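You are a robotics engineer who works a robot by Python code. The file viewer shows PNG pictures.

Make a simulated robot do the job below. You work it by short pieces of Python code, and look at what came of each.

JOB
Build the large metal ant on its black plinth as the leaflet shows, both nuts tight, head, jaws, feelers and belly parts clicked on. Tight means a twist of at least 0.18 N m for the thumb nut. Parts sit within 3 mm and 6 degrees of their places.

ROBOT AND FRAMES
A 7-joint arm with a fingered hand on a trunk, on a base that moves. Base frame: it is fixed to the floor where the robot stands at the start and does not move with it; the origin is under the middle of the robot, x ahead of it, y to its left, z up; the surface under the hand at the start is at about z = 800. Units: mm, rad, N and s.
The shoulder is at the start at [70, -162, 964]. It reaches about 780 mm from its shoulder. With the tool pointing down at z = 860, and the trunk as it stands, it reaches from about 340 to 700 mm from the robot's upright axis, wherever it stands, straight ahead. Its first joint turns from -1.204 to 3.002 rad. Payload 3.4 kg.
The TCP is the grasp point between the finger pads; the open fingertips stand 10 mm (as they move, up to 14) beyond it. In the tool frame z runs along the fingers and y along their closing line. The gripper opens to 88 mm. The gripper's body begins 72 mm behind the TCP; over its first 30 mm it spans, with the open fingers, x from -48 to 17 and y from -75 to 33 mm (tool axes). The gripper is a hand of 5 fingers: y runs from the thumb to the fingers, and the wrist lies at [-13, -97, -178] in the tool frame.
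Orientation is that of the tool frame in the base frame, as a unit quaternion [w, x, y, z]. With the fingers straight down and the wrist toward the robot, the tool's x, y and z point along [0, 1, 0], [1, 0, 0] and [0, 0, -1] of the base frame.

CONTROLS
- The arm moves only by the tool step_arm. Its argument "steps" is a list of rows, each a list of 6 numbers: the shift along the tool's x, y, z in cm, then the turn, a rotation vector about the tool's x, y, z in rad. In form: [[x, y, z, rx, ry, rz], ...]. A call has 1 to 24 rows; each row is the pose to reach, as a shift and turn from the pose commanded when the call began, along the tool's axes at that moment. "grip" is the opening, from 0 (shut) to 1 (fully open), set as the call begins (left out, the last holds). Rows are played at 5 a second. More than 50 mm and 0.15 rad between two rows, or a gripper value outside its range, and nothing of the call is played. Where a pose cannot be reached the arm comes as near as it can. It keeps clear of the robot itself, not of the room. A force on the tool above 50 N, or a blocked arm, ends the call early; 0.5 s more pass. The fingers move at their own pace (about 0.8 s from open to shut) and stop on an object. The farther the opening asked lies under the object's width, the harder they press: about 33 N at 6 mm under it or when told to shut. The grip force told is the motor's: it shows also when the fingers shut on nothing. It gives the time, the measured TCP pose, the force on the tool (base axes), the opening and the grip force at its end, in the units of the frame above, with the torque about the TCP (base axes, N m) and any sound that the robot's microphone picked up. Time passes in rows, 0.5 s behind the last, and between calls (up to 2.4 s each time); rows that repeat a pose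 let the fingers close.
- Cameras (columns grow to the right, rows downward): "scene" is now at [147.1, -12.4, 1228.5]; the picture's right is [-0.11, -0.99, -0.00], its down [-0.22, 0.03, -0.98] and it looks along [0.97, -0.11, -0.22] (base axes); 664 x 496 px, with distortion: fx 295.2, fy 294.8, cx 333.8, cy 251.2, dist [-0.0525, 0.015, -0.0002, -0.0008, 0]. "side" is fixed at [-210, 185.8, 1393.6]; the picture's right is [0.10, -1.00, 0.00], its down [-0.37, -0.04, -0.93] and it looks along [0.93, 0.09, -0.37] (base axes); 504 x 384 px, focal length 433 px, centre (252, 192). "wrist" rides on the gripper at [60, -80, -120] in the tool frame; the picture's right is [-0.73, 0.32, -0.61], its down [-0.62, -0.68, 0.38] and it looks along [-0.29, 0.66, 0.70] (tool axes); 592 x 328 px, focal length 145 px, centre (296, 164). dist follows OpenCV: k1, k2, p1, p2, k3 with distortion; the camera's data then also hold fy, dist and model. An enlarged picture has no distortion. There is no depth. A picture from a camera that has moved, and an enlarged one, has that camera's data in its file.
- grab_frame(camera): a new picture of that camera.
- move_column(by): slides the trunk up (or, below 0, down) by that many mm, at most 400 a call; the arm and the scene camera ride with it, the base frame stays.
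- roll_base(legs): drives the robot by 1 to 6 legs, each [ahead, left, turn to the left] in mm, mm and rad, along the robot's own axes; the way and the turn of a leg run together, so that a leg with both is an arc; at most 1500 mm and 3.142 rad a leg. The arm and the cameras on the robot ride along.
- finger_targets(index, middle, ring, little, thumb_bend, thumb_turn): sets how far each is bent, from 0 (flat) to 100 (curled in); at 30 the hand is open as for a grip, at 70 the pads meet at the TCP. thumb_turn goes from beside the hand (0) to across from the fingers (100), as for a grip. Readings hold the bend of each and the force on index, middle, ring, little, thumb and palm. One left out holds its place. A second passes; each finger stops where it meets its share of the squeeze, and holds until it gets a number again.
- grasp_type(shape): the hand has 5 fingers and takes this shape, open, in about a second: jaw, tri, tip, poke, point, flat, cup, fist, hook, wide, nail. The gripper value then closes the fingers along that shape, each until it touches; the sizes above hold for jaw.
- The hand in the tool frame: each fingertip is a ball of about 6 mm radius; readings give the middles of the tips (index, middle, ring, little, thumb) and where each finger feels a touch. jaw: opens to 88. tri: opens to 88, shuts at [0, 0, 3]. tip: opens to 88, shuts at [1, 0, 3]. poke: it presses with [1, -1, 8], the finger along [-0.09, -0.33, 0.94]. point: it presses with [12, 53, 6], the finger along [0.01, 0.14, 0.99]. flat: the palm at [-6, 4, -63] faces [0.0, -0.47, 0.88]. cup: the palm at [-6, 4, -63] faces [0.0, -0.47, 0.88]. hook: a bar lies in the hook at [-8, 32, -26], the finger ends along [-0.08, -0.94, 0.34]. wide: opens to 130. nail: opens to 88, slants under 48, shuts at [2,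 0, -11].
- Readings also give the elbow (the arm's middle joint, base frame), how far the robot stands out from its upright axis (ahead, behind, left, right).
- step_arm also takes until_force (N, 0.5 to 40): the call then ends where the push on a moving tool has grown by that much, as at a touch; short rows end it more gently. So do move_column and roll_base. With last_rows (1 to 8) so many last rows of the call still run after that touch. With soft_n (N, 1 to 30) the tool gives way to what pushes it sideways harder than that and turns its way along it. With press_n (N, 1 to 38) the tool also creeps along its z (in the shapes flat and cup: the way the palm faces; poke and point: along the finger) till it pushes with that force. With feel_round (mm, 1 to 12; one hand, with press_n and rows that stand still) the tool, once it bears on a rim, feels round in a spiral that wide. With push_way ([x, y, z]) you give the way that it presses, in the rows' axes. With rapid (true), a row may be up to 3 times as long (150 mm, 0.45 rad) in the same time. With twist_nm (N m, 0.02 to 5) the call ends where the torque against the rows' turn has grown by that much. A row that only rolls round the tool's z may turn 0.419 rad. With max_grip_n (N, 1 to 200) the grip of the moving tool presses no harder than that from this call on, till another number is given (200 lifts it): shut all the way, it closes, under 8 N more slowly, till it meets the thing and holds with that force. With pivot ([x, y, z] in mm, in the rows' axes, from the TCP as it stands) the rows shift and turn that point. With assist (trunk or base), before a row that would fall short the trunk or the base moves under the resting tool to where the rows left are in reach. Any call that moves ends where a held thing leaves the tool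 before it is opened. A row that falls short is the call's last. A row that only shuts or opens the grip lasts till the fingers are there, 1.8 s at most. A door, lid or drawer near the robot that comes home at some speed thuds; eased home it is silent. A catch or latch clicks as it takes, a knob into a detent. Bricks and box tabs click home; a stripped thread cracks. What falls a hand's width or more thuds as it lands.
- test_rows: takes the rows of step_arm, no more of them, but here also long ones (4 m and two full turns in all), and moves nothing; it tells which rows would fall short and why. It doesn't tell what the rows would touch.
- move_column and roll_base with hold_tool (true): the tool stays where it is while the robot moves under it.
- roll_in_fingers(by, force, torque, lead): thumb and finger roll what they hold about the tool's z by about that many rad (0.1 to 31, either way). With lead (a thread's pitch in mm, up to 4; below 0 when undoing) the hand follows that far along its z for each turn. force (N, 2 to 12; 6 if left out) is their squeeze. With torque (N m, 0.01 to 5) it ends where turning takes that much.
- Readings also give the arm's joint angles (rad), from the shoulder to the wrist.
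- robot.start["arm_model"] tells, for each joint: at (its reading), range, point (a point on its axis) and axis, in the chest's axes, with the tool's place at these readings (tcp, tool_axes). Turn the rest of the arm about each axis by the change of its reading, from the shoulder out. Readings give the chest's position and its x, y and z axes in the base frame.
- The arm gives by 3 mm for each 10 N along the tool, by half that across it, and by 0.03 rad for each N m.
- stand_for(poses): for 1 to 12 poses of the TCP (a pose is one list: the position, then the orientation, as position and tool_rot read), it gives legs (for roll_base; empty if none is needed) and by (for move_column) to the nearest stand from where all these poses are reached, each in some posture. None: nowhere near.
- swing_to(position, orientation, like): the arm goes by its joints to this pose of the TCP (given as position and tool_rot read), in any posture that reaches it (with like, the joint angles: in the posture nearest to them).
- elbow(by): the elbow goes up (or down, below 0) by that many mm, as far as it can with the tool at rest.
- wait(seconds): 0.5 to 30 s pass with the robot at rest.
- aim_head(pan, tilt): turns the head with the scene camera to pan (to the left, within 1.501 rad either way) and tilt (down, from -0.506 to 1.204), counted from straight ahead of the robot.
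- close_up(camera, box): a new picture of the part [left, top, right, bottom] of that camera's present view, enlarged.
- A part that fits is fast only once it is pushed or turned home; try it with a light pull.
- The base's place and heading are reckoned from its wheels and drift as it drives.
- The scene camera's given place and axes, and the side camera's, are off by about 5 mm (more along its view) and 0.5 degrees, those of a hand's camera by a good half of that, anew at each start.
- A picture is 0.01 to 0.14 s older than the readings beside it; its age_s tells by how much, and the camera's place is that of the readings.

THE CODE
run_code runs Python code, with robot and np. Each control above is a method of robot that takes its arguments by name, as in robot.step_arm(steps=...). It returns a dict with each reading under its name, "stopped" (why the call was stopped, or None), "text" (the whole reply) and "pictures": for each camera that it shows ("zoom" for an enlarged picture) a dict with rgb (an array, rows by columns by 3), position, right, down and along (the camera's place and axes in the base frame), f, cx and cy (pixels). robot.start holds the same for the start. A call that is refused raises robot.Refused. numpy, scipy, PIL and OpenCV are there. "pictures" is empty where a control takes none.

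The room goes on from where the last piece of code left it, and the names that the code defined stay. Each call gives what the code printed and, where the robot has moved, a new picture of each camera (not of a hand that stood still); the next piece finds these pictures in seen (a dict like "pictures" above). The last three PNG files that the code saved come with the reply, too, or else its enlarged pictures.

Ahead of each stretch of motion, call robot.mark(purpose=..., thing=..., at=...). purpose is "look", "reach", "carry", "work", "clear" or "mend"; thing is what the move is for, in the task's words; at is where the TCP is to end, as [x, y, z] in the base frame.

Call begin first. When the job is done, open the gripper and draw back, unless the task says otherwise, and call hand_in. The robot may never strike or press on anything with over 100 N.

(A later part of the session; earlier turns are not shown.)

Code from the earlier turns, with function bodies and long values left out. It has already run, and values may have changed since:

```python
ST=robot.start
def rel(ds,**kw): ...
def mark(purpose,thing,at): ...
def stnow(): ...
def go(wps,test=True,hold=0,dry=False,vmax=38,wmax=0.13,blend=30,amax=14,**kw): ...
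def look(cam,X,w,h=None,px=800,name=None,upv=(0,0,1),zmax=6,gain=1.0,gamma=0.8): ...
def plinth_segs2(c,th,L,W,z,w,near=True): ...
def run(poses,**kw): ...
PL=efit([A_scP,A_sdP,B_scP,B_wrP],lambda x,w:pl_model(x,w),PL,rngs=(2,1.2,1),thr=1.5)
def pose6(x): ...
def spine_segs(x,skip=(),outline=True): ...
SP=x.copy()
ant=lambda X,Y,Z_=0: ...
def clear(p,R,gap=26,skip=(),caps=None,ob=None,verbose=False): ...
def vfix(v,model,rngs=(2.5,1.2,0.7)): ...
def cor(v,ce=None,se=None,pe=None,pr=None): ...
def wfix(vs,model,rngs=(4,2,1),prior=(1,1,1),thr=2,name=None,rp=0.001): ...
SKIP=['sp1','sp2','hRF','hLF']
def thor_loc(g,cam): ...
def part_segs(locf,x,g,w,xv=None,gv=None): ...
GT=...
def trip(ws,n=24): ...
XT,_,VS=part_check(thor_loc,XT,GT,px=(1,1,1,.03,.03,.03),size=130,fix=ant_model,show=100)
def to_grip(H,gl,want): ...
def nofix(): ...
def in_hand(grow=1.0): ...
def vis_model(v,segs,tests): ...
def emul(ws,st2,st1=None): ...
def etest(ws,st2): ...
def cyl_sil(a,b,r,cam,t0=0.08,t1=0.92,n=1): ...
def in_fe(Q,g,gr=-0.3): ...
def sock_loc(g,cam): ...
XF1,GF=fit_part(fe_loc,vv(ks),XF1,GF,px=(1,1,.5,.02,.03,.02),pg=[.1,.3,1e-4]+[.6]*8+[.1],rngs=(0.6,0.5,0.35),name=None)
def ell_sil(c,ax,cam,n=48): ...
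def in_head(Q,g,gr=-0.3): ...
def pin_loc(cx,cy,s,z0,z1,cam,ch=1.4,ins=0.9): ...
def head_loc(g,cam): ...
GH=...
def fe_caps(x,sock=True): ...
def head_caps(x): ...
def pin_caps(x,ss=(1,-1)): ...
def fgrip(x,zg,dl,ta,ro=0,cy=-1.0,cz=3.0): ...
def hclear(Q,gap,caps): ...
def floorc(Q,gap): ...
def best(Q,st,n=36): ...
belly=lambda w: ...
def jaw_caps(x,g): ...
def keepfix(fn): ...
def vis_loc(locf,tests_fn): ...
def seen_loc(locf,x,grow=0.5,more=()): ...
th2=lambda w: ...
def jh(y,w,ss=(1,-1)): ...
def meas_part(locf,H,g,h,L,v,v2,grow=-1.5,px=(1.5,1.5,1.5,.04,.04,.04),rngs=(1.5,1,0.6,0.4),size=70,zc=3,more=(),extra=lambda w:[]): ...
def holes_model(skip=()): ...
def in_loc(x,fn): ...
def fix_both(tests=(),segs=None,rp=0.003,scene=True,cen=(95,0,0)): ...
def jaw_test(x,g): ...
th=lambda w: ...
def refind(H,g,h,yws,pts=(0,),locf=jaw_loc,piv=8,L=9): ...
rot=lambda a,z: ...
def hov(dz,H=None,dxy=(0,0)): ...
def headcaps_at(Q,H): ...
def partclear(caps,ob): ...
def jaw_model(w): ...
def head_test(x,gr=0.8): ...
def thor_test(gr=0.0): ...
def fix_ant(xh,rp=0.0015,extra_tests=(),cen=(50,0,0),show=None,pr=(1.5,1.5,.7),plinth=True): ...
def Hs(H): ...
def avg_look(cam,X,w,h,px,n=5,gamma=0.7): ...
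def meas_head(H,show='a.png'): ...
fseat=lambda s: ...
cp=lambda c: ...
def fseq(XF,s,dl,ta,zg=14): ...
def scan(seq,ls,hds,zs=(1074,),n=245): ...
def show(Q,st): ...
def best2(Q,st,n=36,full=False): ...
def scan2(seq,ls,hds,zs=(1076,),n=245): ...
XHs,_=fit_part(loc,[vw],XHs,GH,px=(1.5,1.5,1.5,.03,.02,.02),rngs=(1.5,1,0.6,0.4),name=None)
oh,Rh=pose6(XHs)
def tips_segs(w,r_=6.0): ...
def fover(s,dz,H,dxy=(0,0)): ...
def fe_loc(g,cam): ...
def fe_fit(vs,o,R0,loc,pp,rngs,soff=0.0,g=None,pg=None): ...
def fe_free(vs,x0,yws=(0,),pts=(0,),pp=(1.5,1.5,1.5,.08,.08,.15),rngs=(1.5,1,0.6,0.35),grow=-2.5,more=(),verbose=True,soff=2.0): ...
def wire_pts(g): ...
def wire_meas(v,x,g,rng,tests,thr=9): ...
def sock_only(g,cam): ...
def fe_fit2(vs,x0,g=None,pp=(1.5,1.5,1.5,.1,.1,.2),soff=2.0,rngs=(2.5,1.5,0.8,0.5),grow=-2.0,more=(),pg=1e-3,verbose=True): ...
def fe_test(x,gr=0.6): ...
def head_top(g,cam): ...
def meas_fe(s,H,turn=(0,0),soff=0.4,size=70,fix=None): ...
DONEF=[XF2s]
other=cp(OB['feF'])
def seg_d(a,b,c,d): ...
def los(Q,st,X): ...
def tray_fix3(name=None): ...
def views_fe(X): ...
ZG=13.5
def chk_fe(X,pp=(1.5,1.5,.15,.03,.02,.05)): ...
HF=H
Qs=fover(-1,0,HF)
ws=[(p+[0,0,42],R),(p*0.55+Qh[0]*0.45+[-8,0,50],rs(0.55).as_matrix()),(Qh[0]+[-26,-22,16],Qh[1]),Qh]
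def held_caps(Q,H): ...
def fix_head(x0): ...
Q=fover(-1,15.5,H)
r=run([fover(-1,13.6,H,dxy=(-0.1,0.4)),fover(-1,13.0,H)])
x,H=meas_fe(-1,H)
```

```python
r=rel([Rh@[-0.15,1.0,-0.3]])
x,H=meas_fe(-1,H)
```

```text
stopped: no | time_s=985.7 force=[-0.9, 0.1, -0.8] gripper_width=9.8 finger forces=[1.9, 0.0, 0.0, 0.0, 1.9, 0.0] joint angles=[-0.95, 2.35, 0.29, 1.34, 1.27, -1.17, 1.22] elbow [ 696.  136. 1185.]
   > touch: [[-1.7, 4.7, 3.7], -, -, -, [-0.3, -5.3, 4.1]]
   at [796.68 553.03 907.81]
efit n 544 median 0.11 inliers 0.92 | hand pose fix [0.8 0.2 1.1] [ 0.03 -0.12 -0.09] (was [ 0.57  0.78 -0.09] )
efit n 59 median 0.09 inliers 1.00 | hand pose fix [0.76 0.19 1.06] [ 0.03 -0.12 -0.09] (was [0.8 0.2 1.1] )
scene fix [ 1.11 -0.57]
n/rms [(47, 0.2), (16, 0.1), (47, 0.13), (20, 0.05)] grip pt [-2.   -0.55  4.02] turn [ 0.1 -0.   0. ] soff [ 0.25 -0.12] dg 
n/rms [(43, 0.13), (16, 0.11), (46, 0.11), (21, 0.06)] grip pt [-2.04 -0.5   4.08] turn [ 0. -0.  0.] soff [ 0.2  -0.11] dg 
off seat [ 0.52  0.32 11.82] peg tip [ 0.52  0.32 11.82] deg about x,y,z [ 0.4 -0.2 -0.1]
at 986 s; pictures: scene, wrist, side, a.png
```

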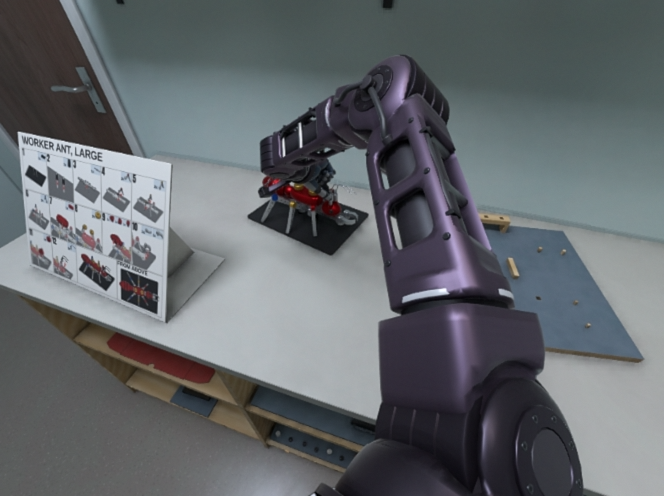

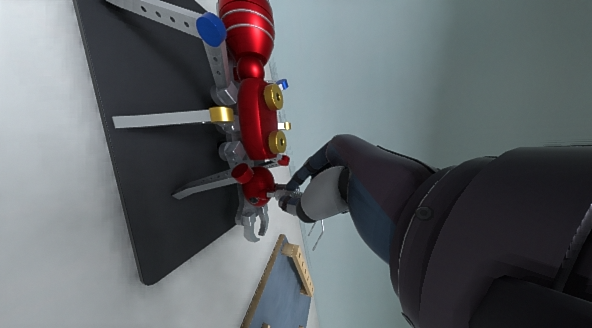

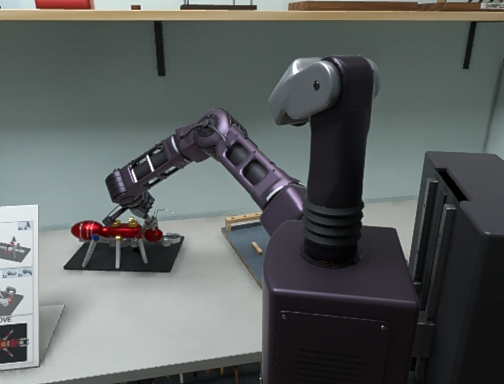

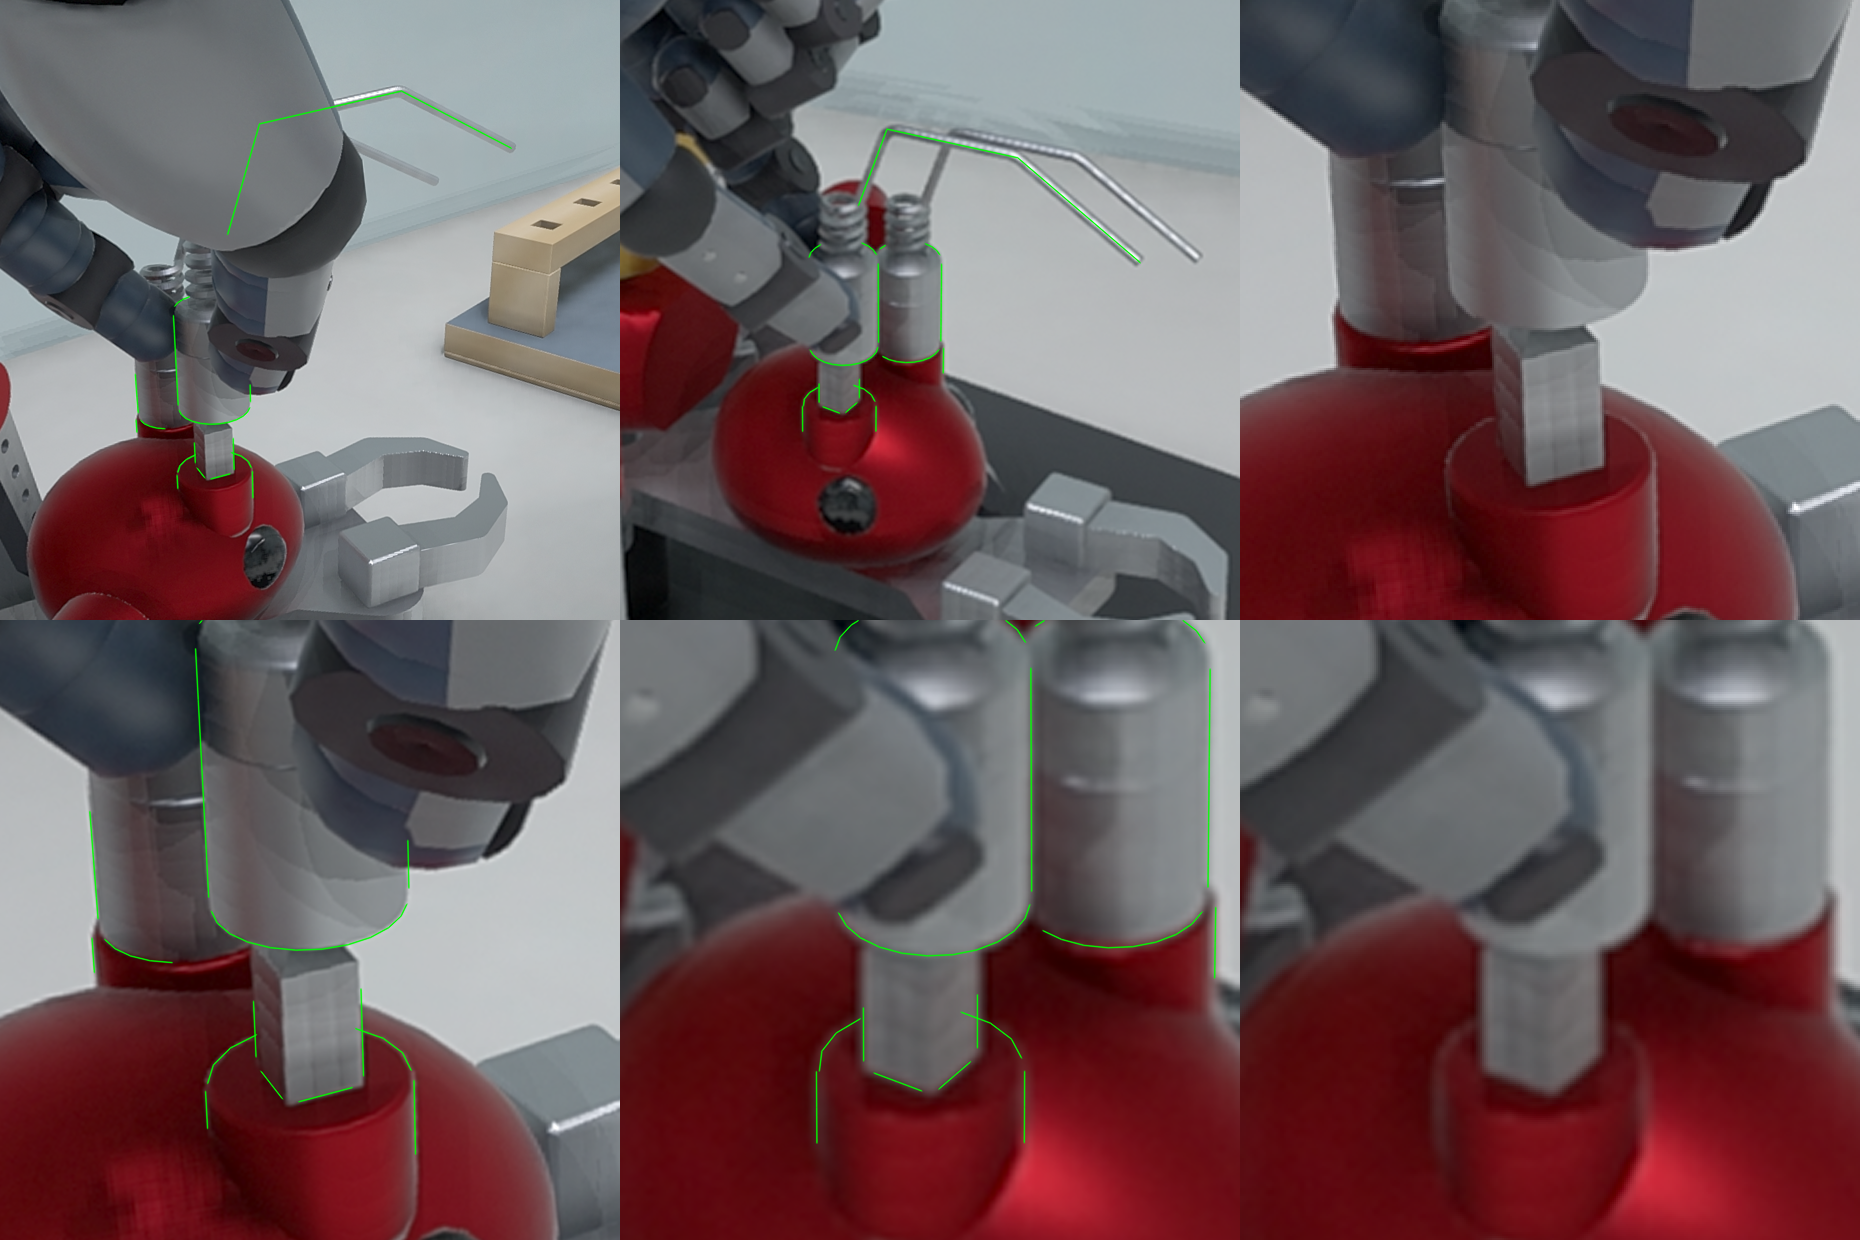

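```python
r=rel([Rh@[-0.25,-0.15,z] for z in (-0.9,-1.8,-2.8,-3.8,-4.8)],until_force=1.8)
print(ST['fingertips'])
x,H=meas_fe(-1,H)
```

```text
stopped: no | time_s=987.0 force=[-0.8, -0.9, -0.3] gripper_width=9.8 finger forces=[1.9, 0.0, 0.0, 0.0, 1.8, 0.0] joint angles=[-0.96, 2.35, 0.29, 1.33, 1.27, -1.17, 1.22] elbow [ 694.  137. 1184.]
   > touch: [[-0.3, 4.5, 3.7], -, -, -, [-1.3, -4.8, 4.0]]
   at [796.37 554.16 903.84]
[[0.9, 8.9, 2.7], [-7.4, -2.6, -45.6], [-21.0, -5.0, -51.3], [-31.3, -5.6, -55.8], [-0.5, -9.5, 1.9]]
efit n 557 median 0.10 inliers 0.93 | hand pose fix [ 0.58 -0.82  0.71] [ 0.02 -0.04 -0.1 ] (was [ 0.6  -0.08 -0.46] )
efit n 40 median 0.06 inliers 1.00 | hand pose fix [ 0.58 -0.85  0.73] [ 0.02 -0.04 -0.1 ] (was [ 0.58 -0.82  0.71] )
scene fix [ 1.12 -0.48]
n/rms [(50, 0.17), (16, 0.08), (47, 0.15), (23, 0.08)] grip pt [-2.09 -0.56  4.06] turn [ 0.3 -0.4  0. ] soff [0.17 0.03] dg 
n/rms [(51, 0.15), (15, 0.09), (47, 0.14), (25, 0.09)] grip pt [-2.11 -0.5   4.09] turn [-0.1 -0.  -0.1] soff [0.14 0.04] dg 
off seat [-0.28 -0.1   7.9 ] peg tip [-0.28 -0.1   7.9 ] deg about x,y,z [ 0.5 -0.6 -0.2]
at 987 s; pictures: scene, wrist, side, a.png
```

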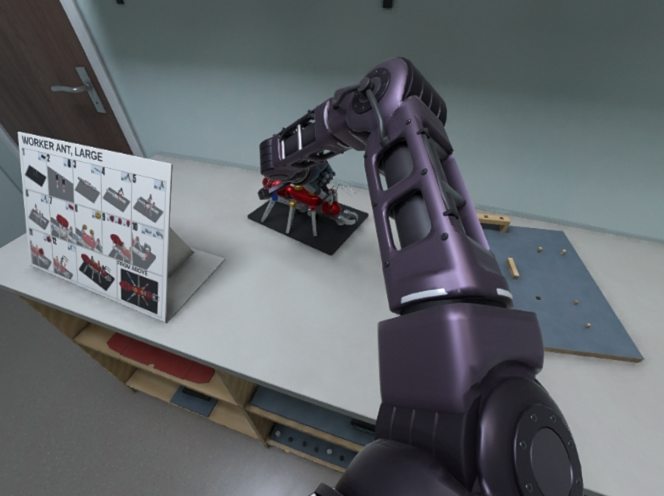

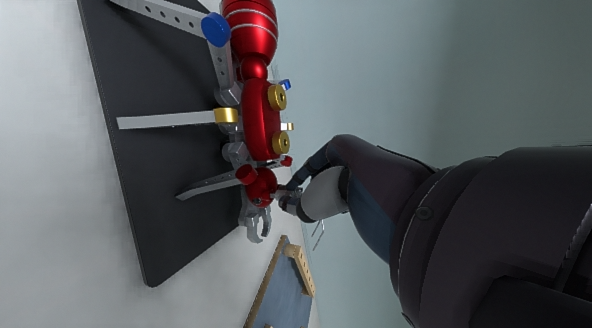

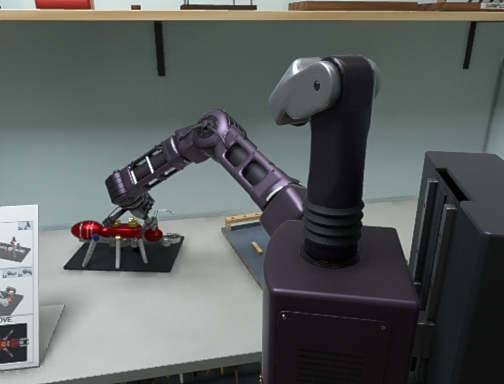

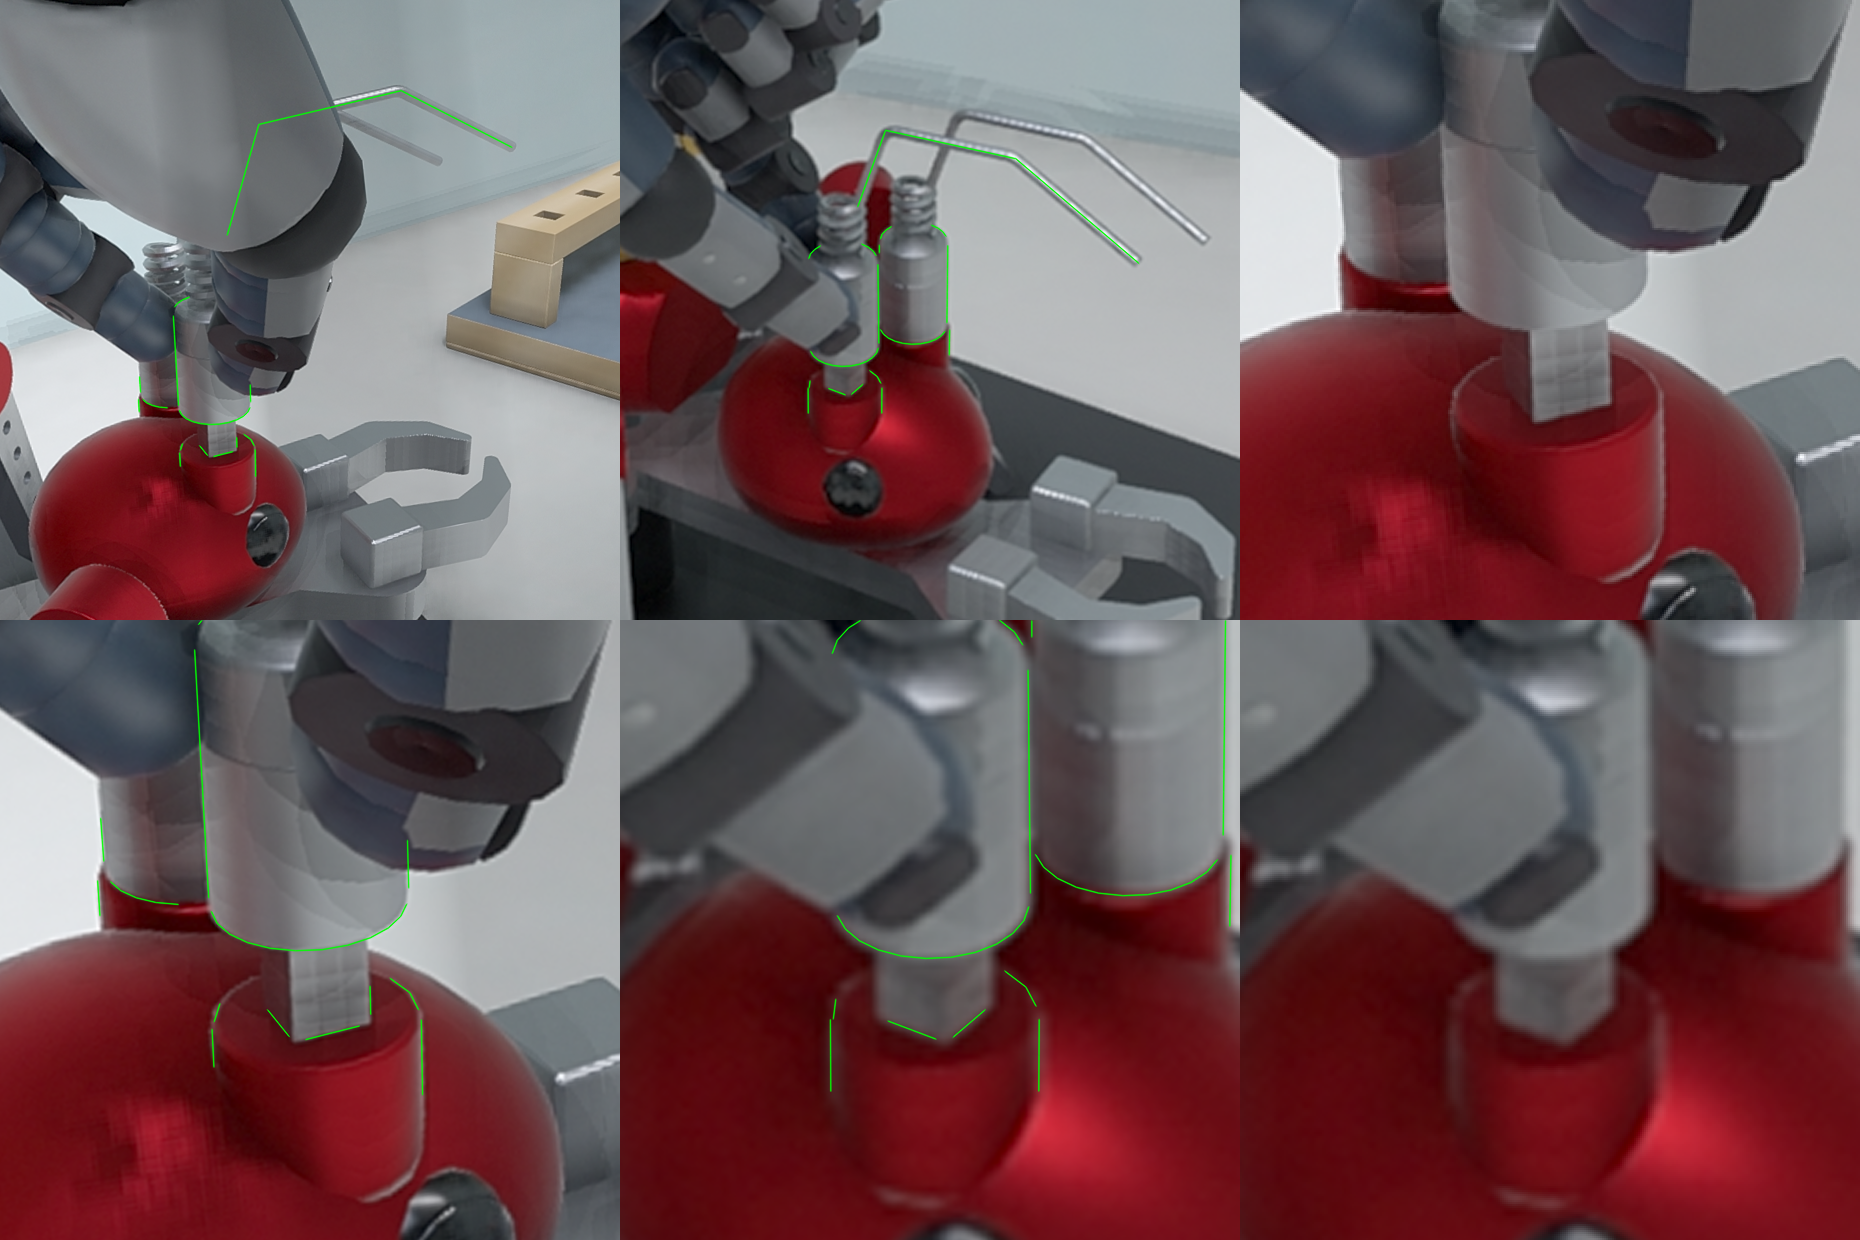

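```python
r=rel([Rh@[0.3,0.05,z] for z in (-1.3,-2.8,-4.2,-5.4,-6.4,-7.2)],until_force=1.8)
print(ST['fingertips'])
x,H=meas_fe(-1,H)
```

```text
stopped: no | time_s=988.5 force=[-0.9, 0.3, 1.1] gripper_width=9.9 finger forces=[1.9, 0.0, 0.0, 0.0, 2.3, 0.0] joint angles=[-0.98, 2.35, 0.29, 1.33, 1.26, -1.16, 1.24] elbow [ 692.  139. 1177.]
   > touch: [[-0.6, 5.0, 4.5], -, -, -, [-0.8, -4.4, 3.4]]
   at [796.26 553.01 897.86]
[[0.9, 8.9, 2.7], [-7.4, -2.6, -45.6], [-21.0, -5.0, -51.3], [-31.3, -5.6, -55.8], [-0.5, -9.5, 1.9]]
efit n 513 median 0.10 inliers 0.90 | hand pose fix [ 1.12  0.86 -0.27] [-0.02 -0.05  0.  ] (was [ 0.35  0.98 -0.44] )
efit n 14 median 0.06 inliers 1.00 | hand pose fix [ 1.28  0.79 -0.05] [-0.02 -0.05  0.  ] (was [ 1.12  0.86 -0.27] )
scene fix [ 1.01 -0.5 ]
n/rms [(46, 0.15), (10, 0.1), (48, 0.13), (20, 0.06)] grip pt [-2.23 -0.65  3.65] turn [-1.   0.1  0. ] soff [0.09 0.36] dg 
n/rms [(46, 0.1), (11, 0.11), (47, 0.1), (23, 0.07)] grip pt [-2.23 -0.64  3.67] turn [ 0.1 -0.   0. ] soff [0.08 0.35] dg 
off seat [0.29 0.31 1.53] peg tip [0.29 0.31 1.53] deg about x,y,z [-0.3 -0.5 -0.2]
at 989 s; pictures: scene, wrist, side, a.png
```

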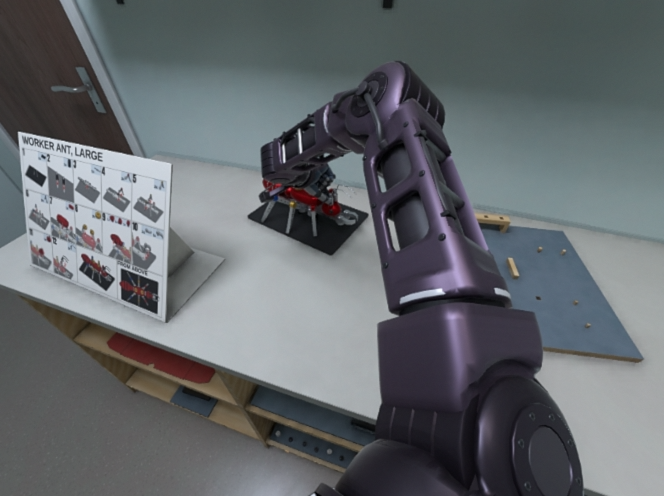

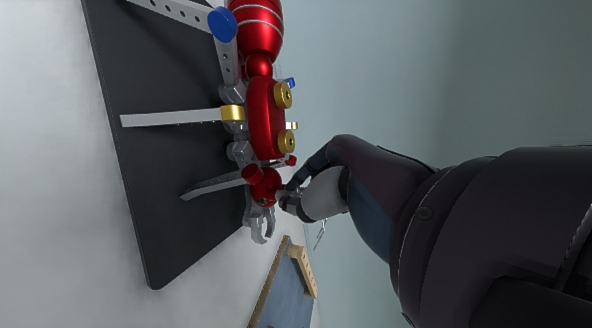

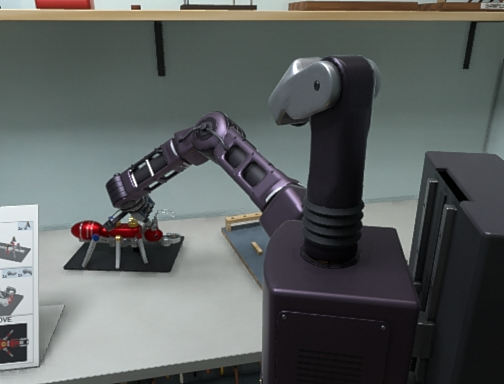

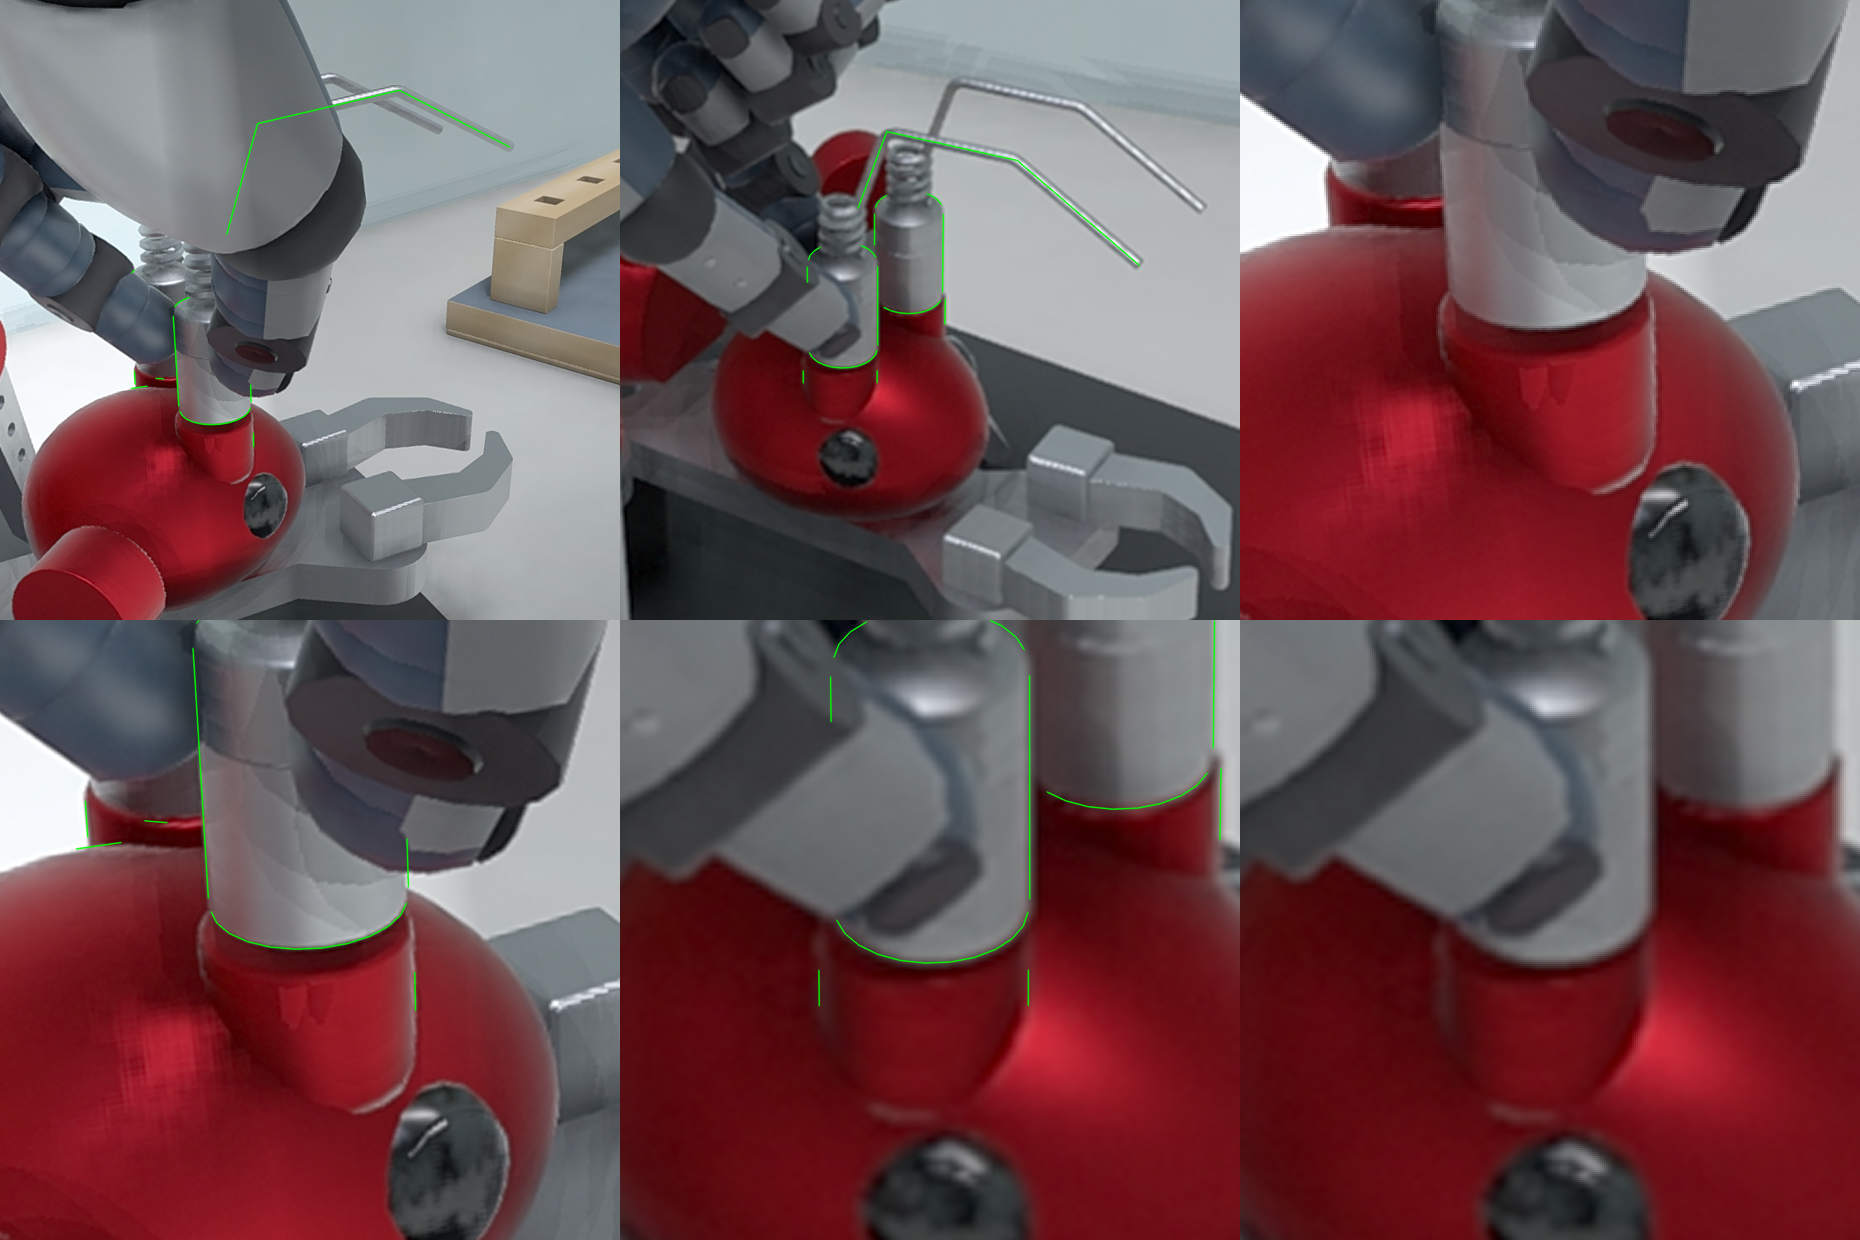

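```python
d=to_grip(H,(0,0,ZG),(0.2,-0.64,3.3));ax=Rh[:,2];d=d-ax*(d@ax);print(d,Rh.T@d)
mark('work','feelers',fover(-1,0,H)[0]+d)
r=rel([d*0.5+ax*0.1,d*0.9+ax*0.2])
print(ST['fingertips'])
x,H=meas_fe(-1,H)
```

```text
[ 1.28 -1.8  -0.01] [ 1.85  1.21 -0.  ]
stopped: no | time_s=989.2 force=[-0.2, 1.8, -0.2] gripper_width=9.8 finger forces=[3.0, 0.1, 0.0, 0.0, 1.7, 0.0] joint angles=[-0.98, 2.35, 0.29, 1.34, 1.26, -1.16, 1.24] elbow [ 695.  139. 1180.]
   > touch: [[-1.2, 5.8, 4.1], -, -, -, [-0.8, -4.4, 3.5]]
   at [795.49 552.65 897.15]
[[0.9, 8.9, 2.7], [-7.4, -2.6, -45.6], [-21.0, -5.0, -51.3], [-31.3, -5.6, -55.8], [-0.5, -9.5, 1.9]]
efit n 488 median 0.09 inliers 0.92 | hand pose fix [ 1.12 -0.77  0.66] [-0.01 -0.12 -0.06] (was [-0.23 -0.55 -0.45] )
efit n 12 median 0.02 inliers 1.00 | hand pose fix [ 1.24 -0.77  0.85] [-0.01 -0.12 -0.06] (was [ 1.12 -0.77  0.66] )
scene fix [ 1.09 -0.35]
n/rms [(51, 0.19), (10, 0.15), (47, 0.11), (20, 0.08)] grip pt [-2.01 -0.29  3.85] turn [0.2 0.1 0. ] soff [0.11 0.31] dg 
n/rms [(49, 0.13), (11, 0.14), (48, 0.11), (22, 0.08)] grip pt [-2.01 -0.25  3.87] turn [-0.  -0.  -0.1] soff [0.09 0.31] dg 
off seat [0.34 0.4  1.48] peg tip [0.34 0.4  1.48] deg about x,y,z [-0.2 -0.4 -0.2]
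at 989 s; pictures: scene, wrist, side, a.png
```

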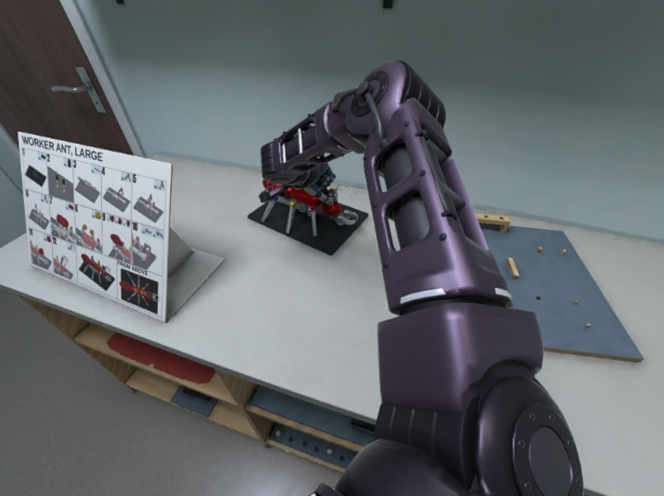

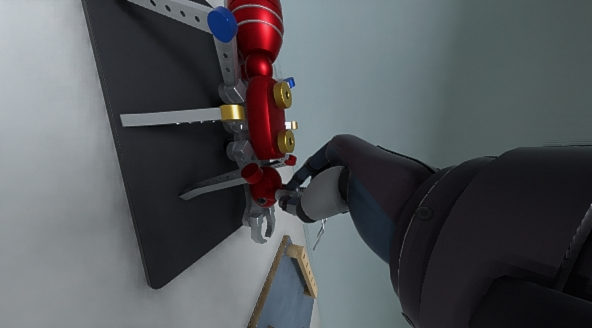

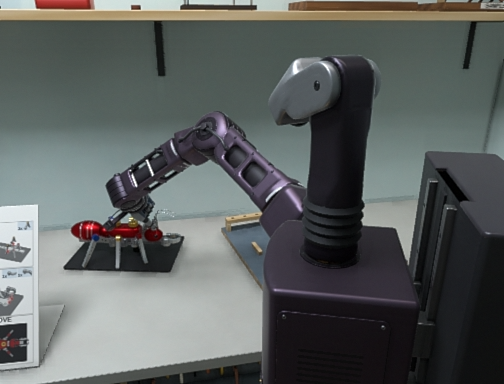

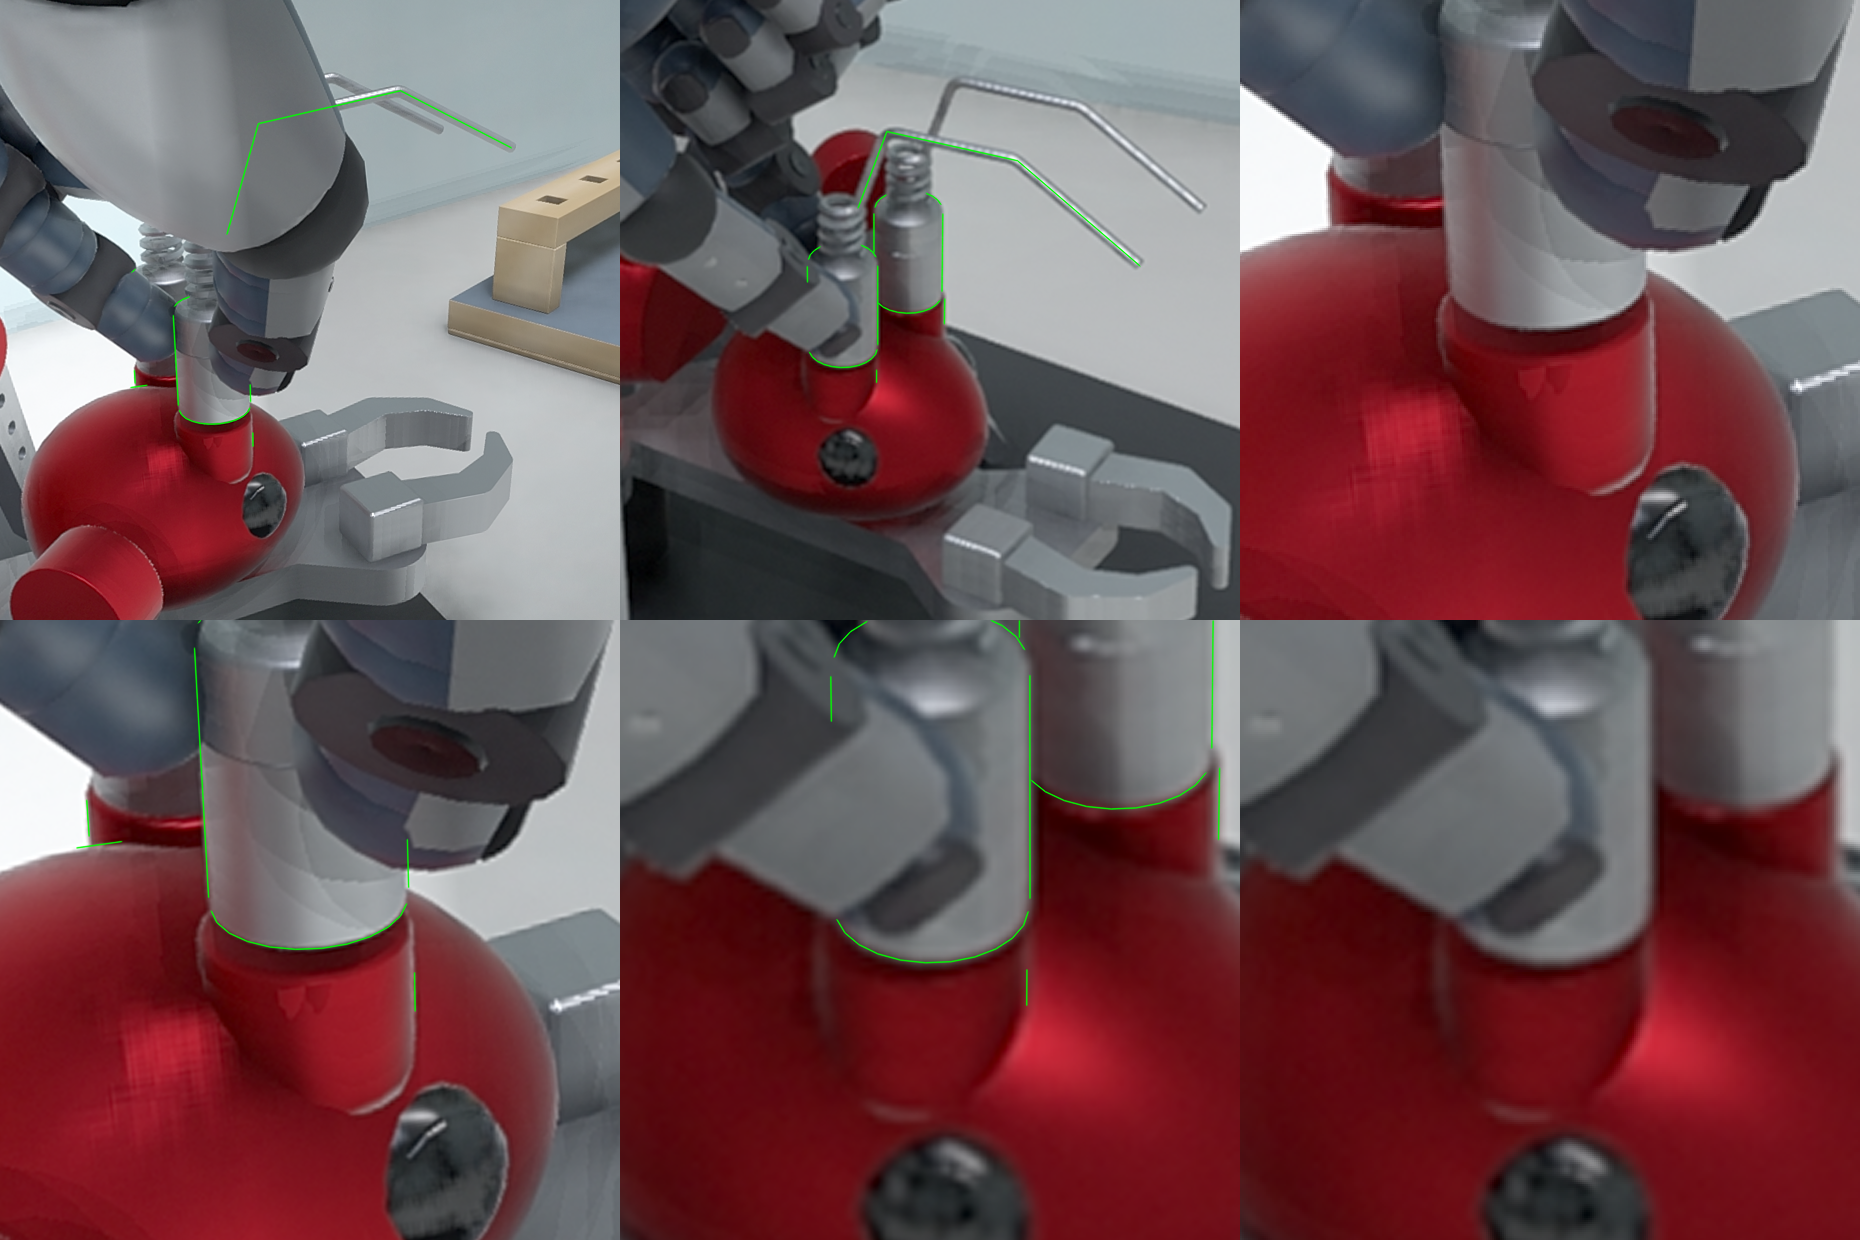

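```python
r=rel([ax*z for z in (0,0,-0.6,-1.2,-1.8,-2.4,-3.0,-3.6,-4.2)],until_force=5.8,grip=0,max_grip_n=9.5)
print(ST['fingertips'])
x,H=meas_fe(-1,H)
```

```text
stopped: no | time_s=991.1 force=[-2.1, 4.2, 4.1] gripper_width=8.7 finger forces=[8.9, 0.0, 0.0, 0.1, 7.9, 0.1] joint angles=[-0.99, 2.35, 0.29, 1.33, 1.26, -1.15, 1.24] elbow [ 694.  138. 1179.]
   > touch: [[-0.6, 4.8, 2.7], -, -, -, [-0.8, -4.5, 2.3]]
   > heard: snap
   at [795.82 553.37 896.26]
[[0.7, 7.7, 3.0], [-6.8, -2.3, -49.3], [-21.3, -2.7, -54.6], [-31.0, -3.8, -59.8], [0.9, -8.1, 1.7]]
efit n 487 median 0.09 inliers 0.92 | hand pose fix [ 1.06 -0.36 -0.26] [-0.01 -0.13 -0.11] (was [ 0.43  0.15 -0.34] )
efit n 7 median 0.02 inliers 1.00 | hand pose fix [ 1.17 -0.35 -0.07] [-0.01 -0.13 -0.11] (was [ 1.06 -0.36 -0.26] )
scene fix [ 1.   -0.57]
n/rms [(40, 0.16), (12, 0.06), (48, 0.19), (21, 0.1)] grip pt [-2.69 -0.21  3.17] turn [-0.3  0.1  0. ] soff [0.1  0.33] dg 
n/rms [(39, 0.12), (11, 0.07), (46, 0.09), (22, 0.1)] grip pt [-2.69 -0.2   3.18] turn [-0. -0. -0.] soff [0.1  0.34] dg 
off seat [0.06 0.06 0.51] peg tip [0.06 0.06 0.51] deg about x,y,z [-0.4 -0.4 -0.2]
at 991 s; pictures: scene, wrist, side, a.png
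```

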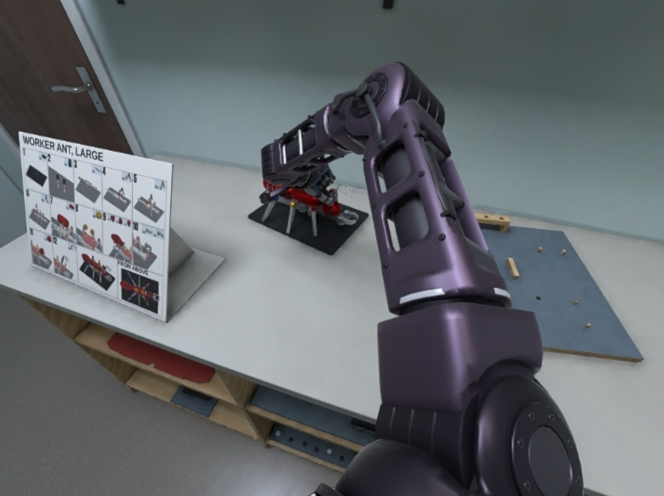

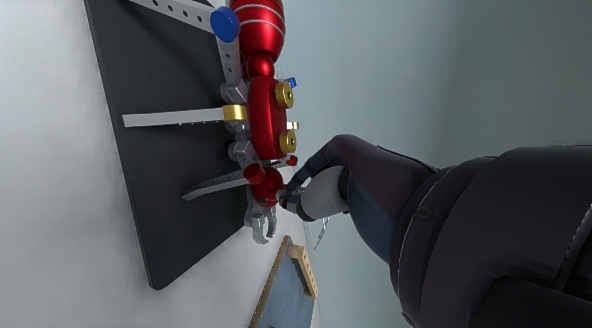

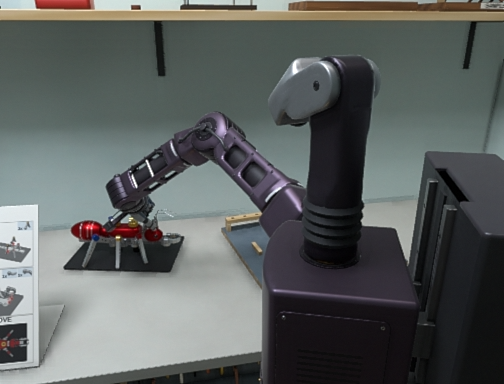

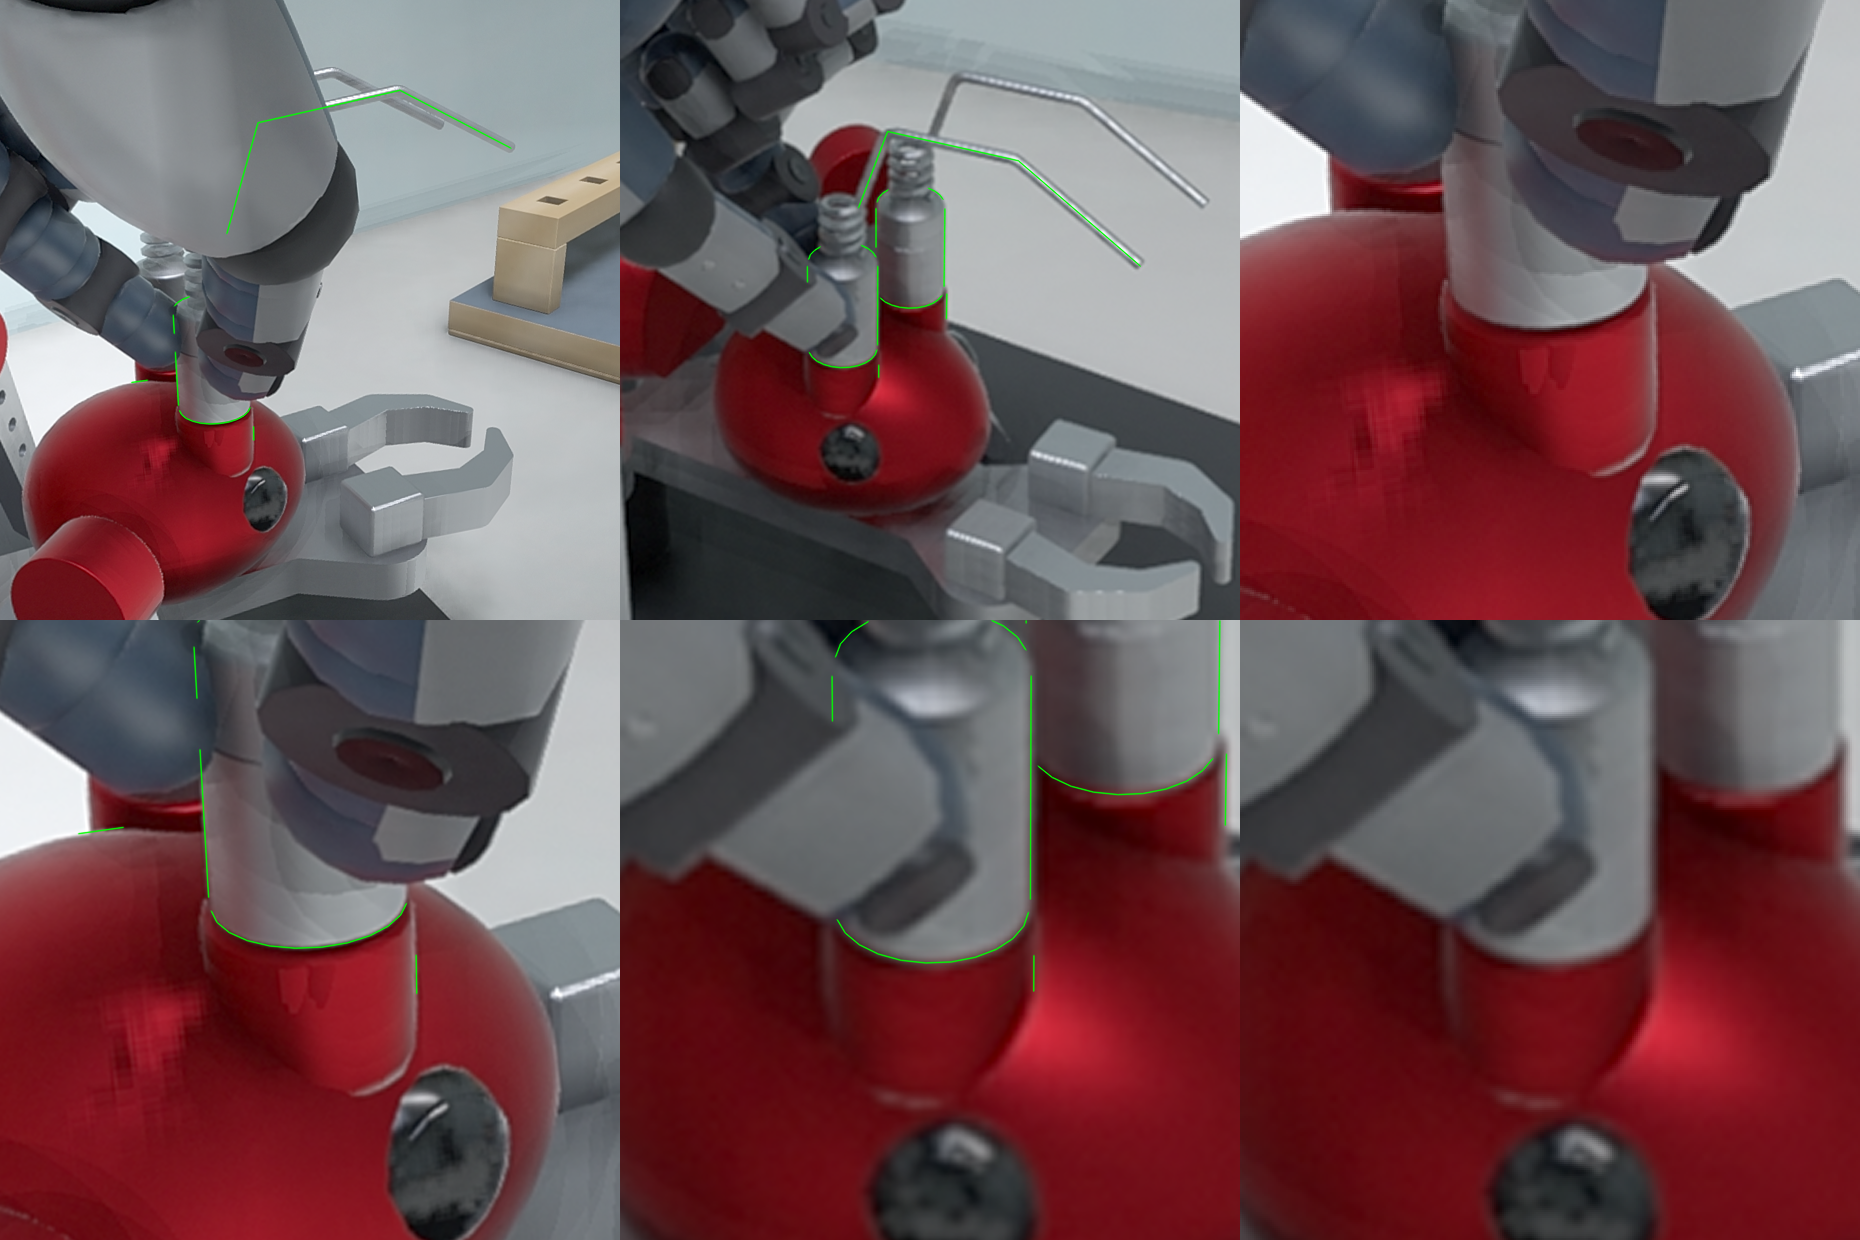

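```python
XF1s=x.copy();dl=-d/np.linalg.norm(d)*0.8
r=rel([ax*z+dl*min(1,z/2.6) for z in (1.4,2.6,3.5,4.2,4.9,4.9,4.9)],until_force=6.6)
print(ST['fingertips'])
x,H=meas_fe(-1,H)
```

```text
stopped: no | time_s=992.7 force=[-0.9, 3.3, -1.2] gripper_width=8.1 finger forces=[8.6, 0.0, 0.1, 0.1, 6.9, 0.0] joint angles=[-0.98, 2.35, 0.29, 1.34, 1.26, -1.16, 1.24] elbow [ 692.  138. 1179.]
   > mean force: [-0.72, 2.97, -1.21]
   > touch: [[0.1, 5.8, 3.0], -, -, -, [0.1, -5.0, 3.3]]
   at [795.35 553.26 896.45]
[[0.7, 7.7, 3.0], [-6.8, -2.3, -49.3], [-21.3, -2.7, -54.6], [-31.0, -3.8, -59.8], [0.9, -8.1, 1.7]]
efit n 492 median 0.10 inliers 0.91 | hand pose fix [ 1.79 -0.33  0.97] [ 0.08 -0.09 -0.06] (was [ 0.55 -0.03  0.05] )
efit n 7 median 0.01 inliers 1.00 | hand pose fix [ 1.9  -0.31  1.17] [ 0.08 -0.09 -0.06] (was [ 1.79 -0.33  0.97] )
scene fix [ 1.03 -0.59]
n/rms [(36, 0.14), (12, 0.07), (47, 0.15), (20, 0.08)] grip pt [-2.02 -0.46  3.98] turn [0.2 0.1 0.2] soff [0.18 0.4 ] dg 
n/rms [(38, 0.07), (11, 0.08), (46, 0.12), (23, 0.09)] grip pt [-2.03 -0.45  4.  ] turn [-0.  -0.  -0.1] soff [0.15 0.39] dg 
off seat [-0.04 -0.01  0.48] peg tip [-0.04 -0.01  0.48] deg about x,y,z [-0.5 -0.4 -0.1]
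at 993 s; pictures: scene, wrist, side, a.png
```

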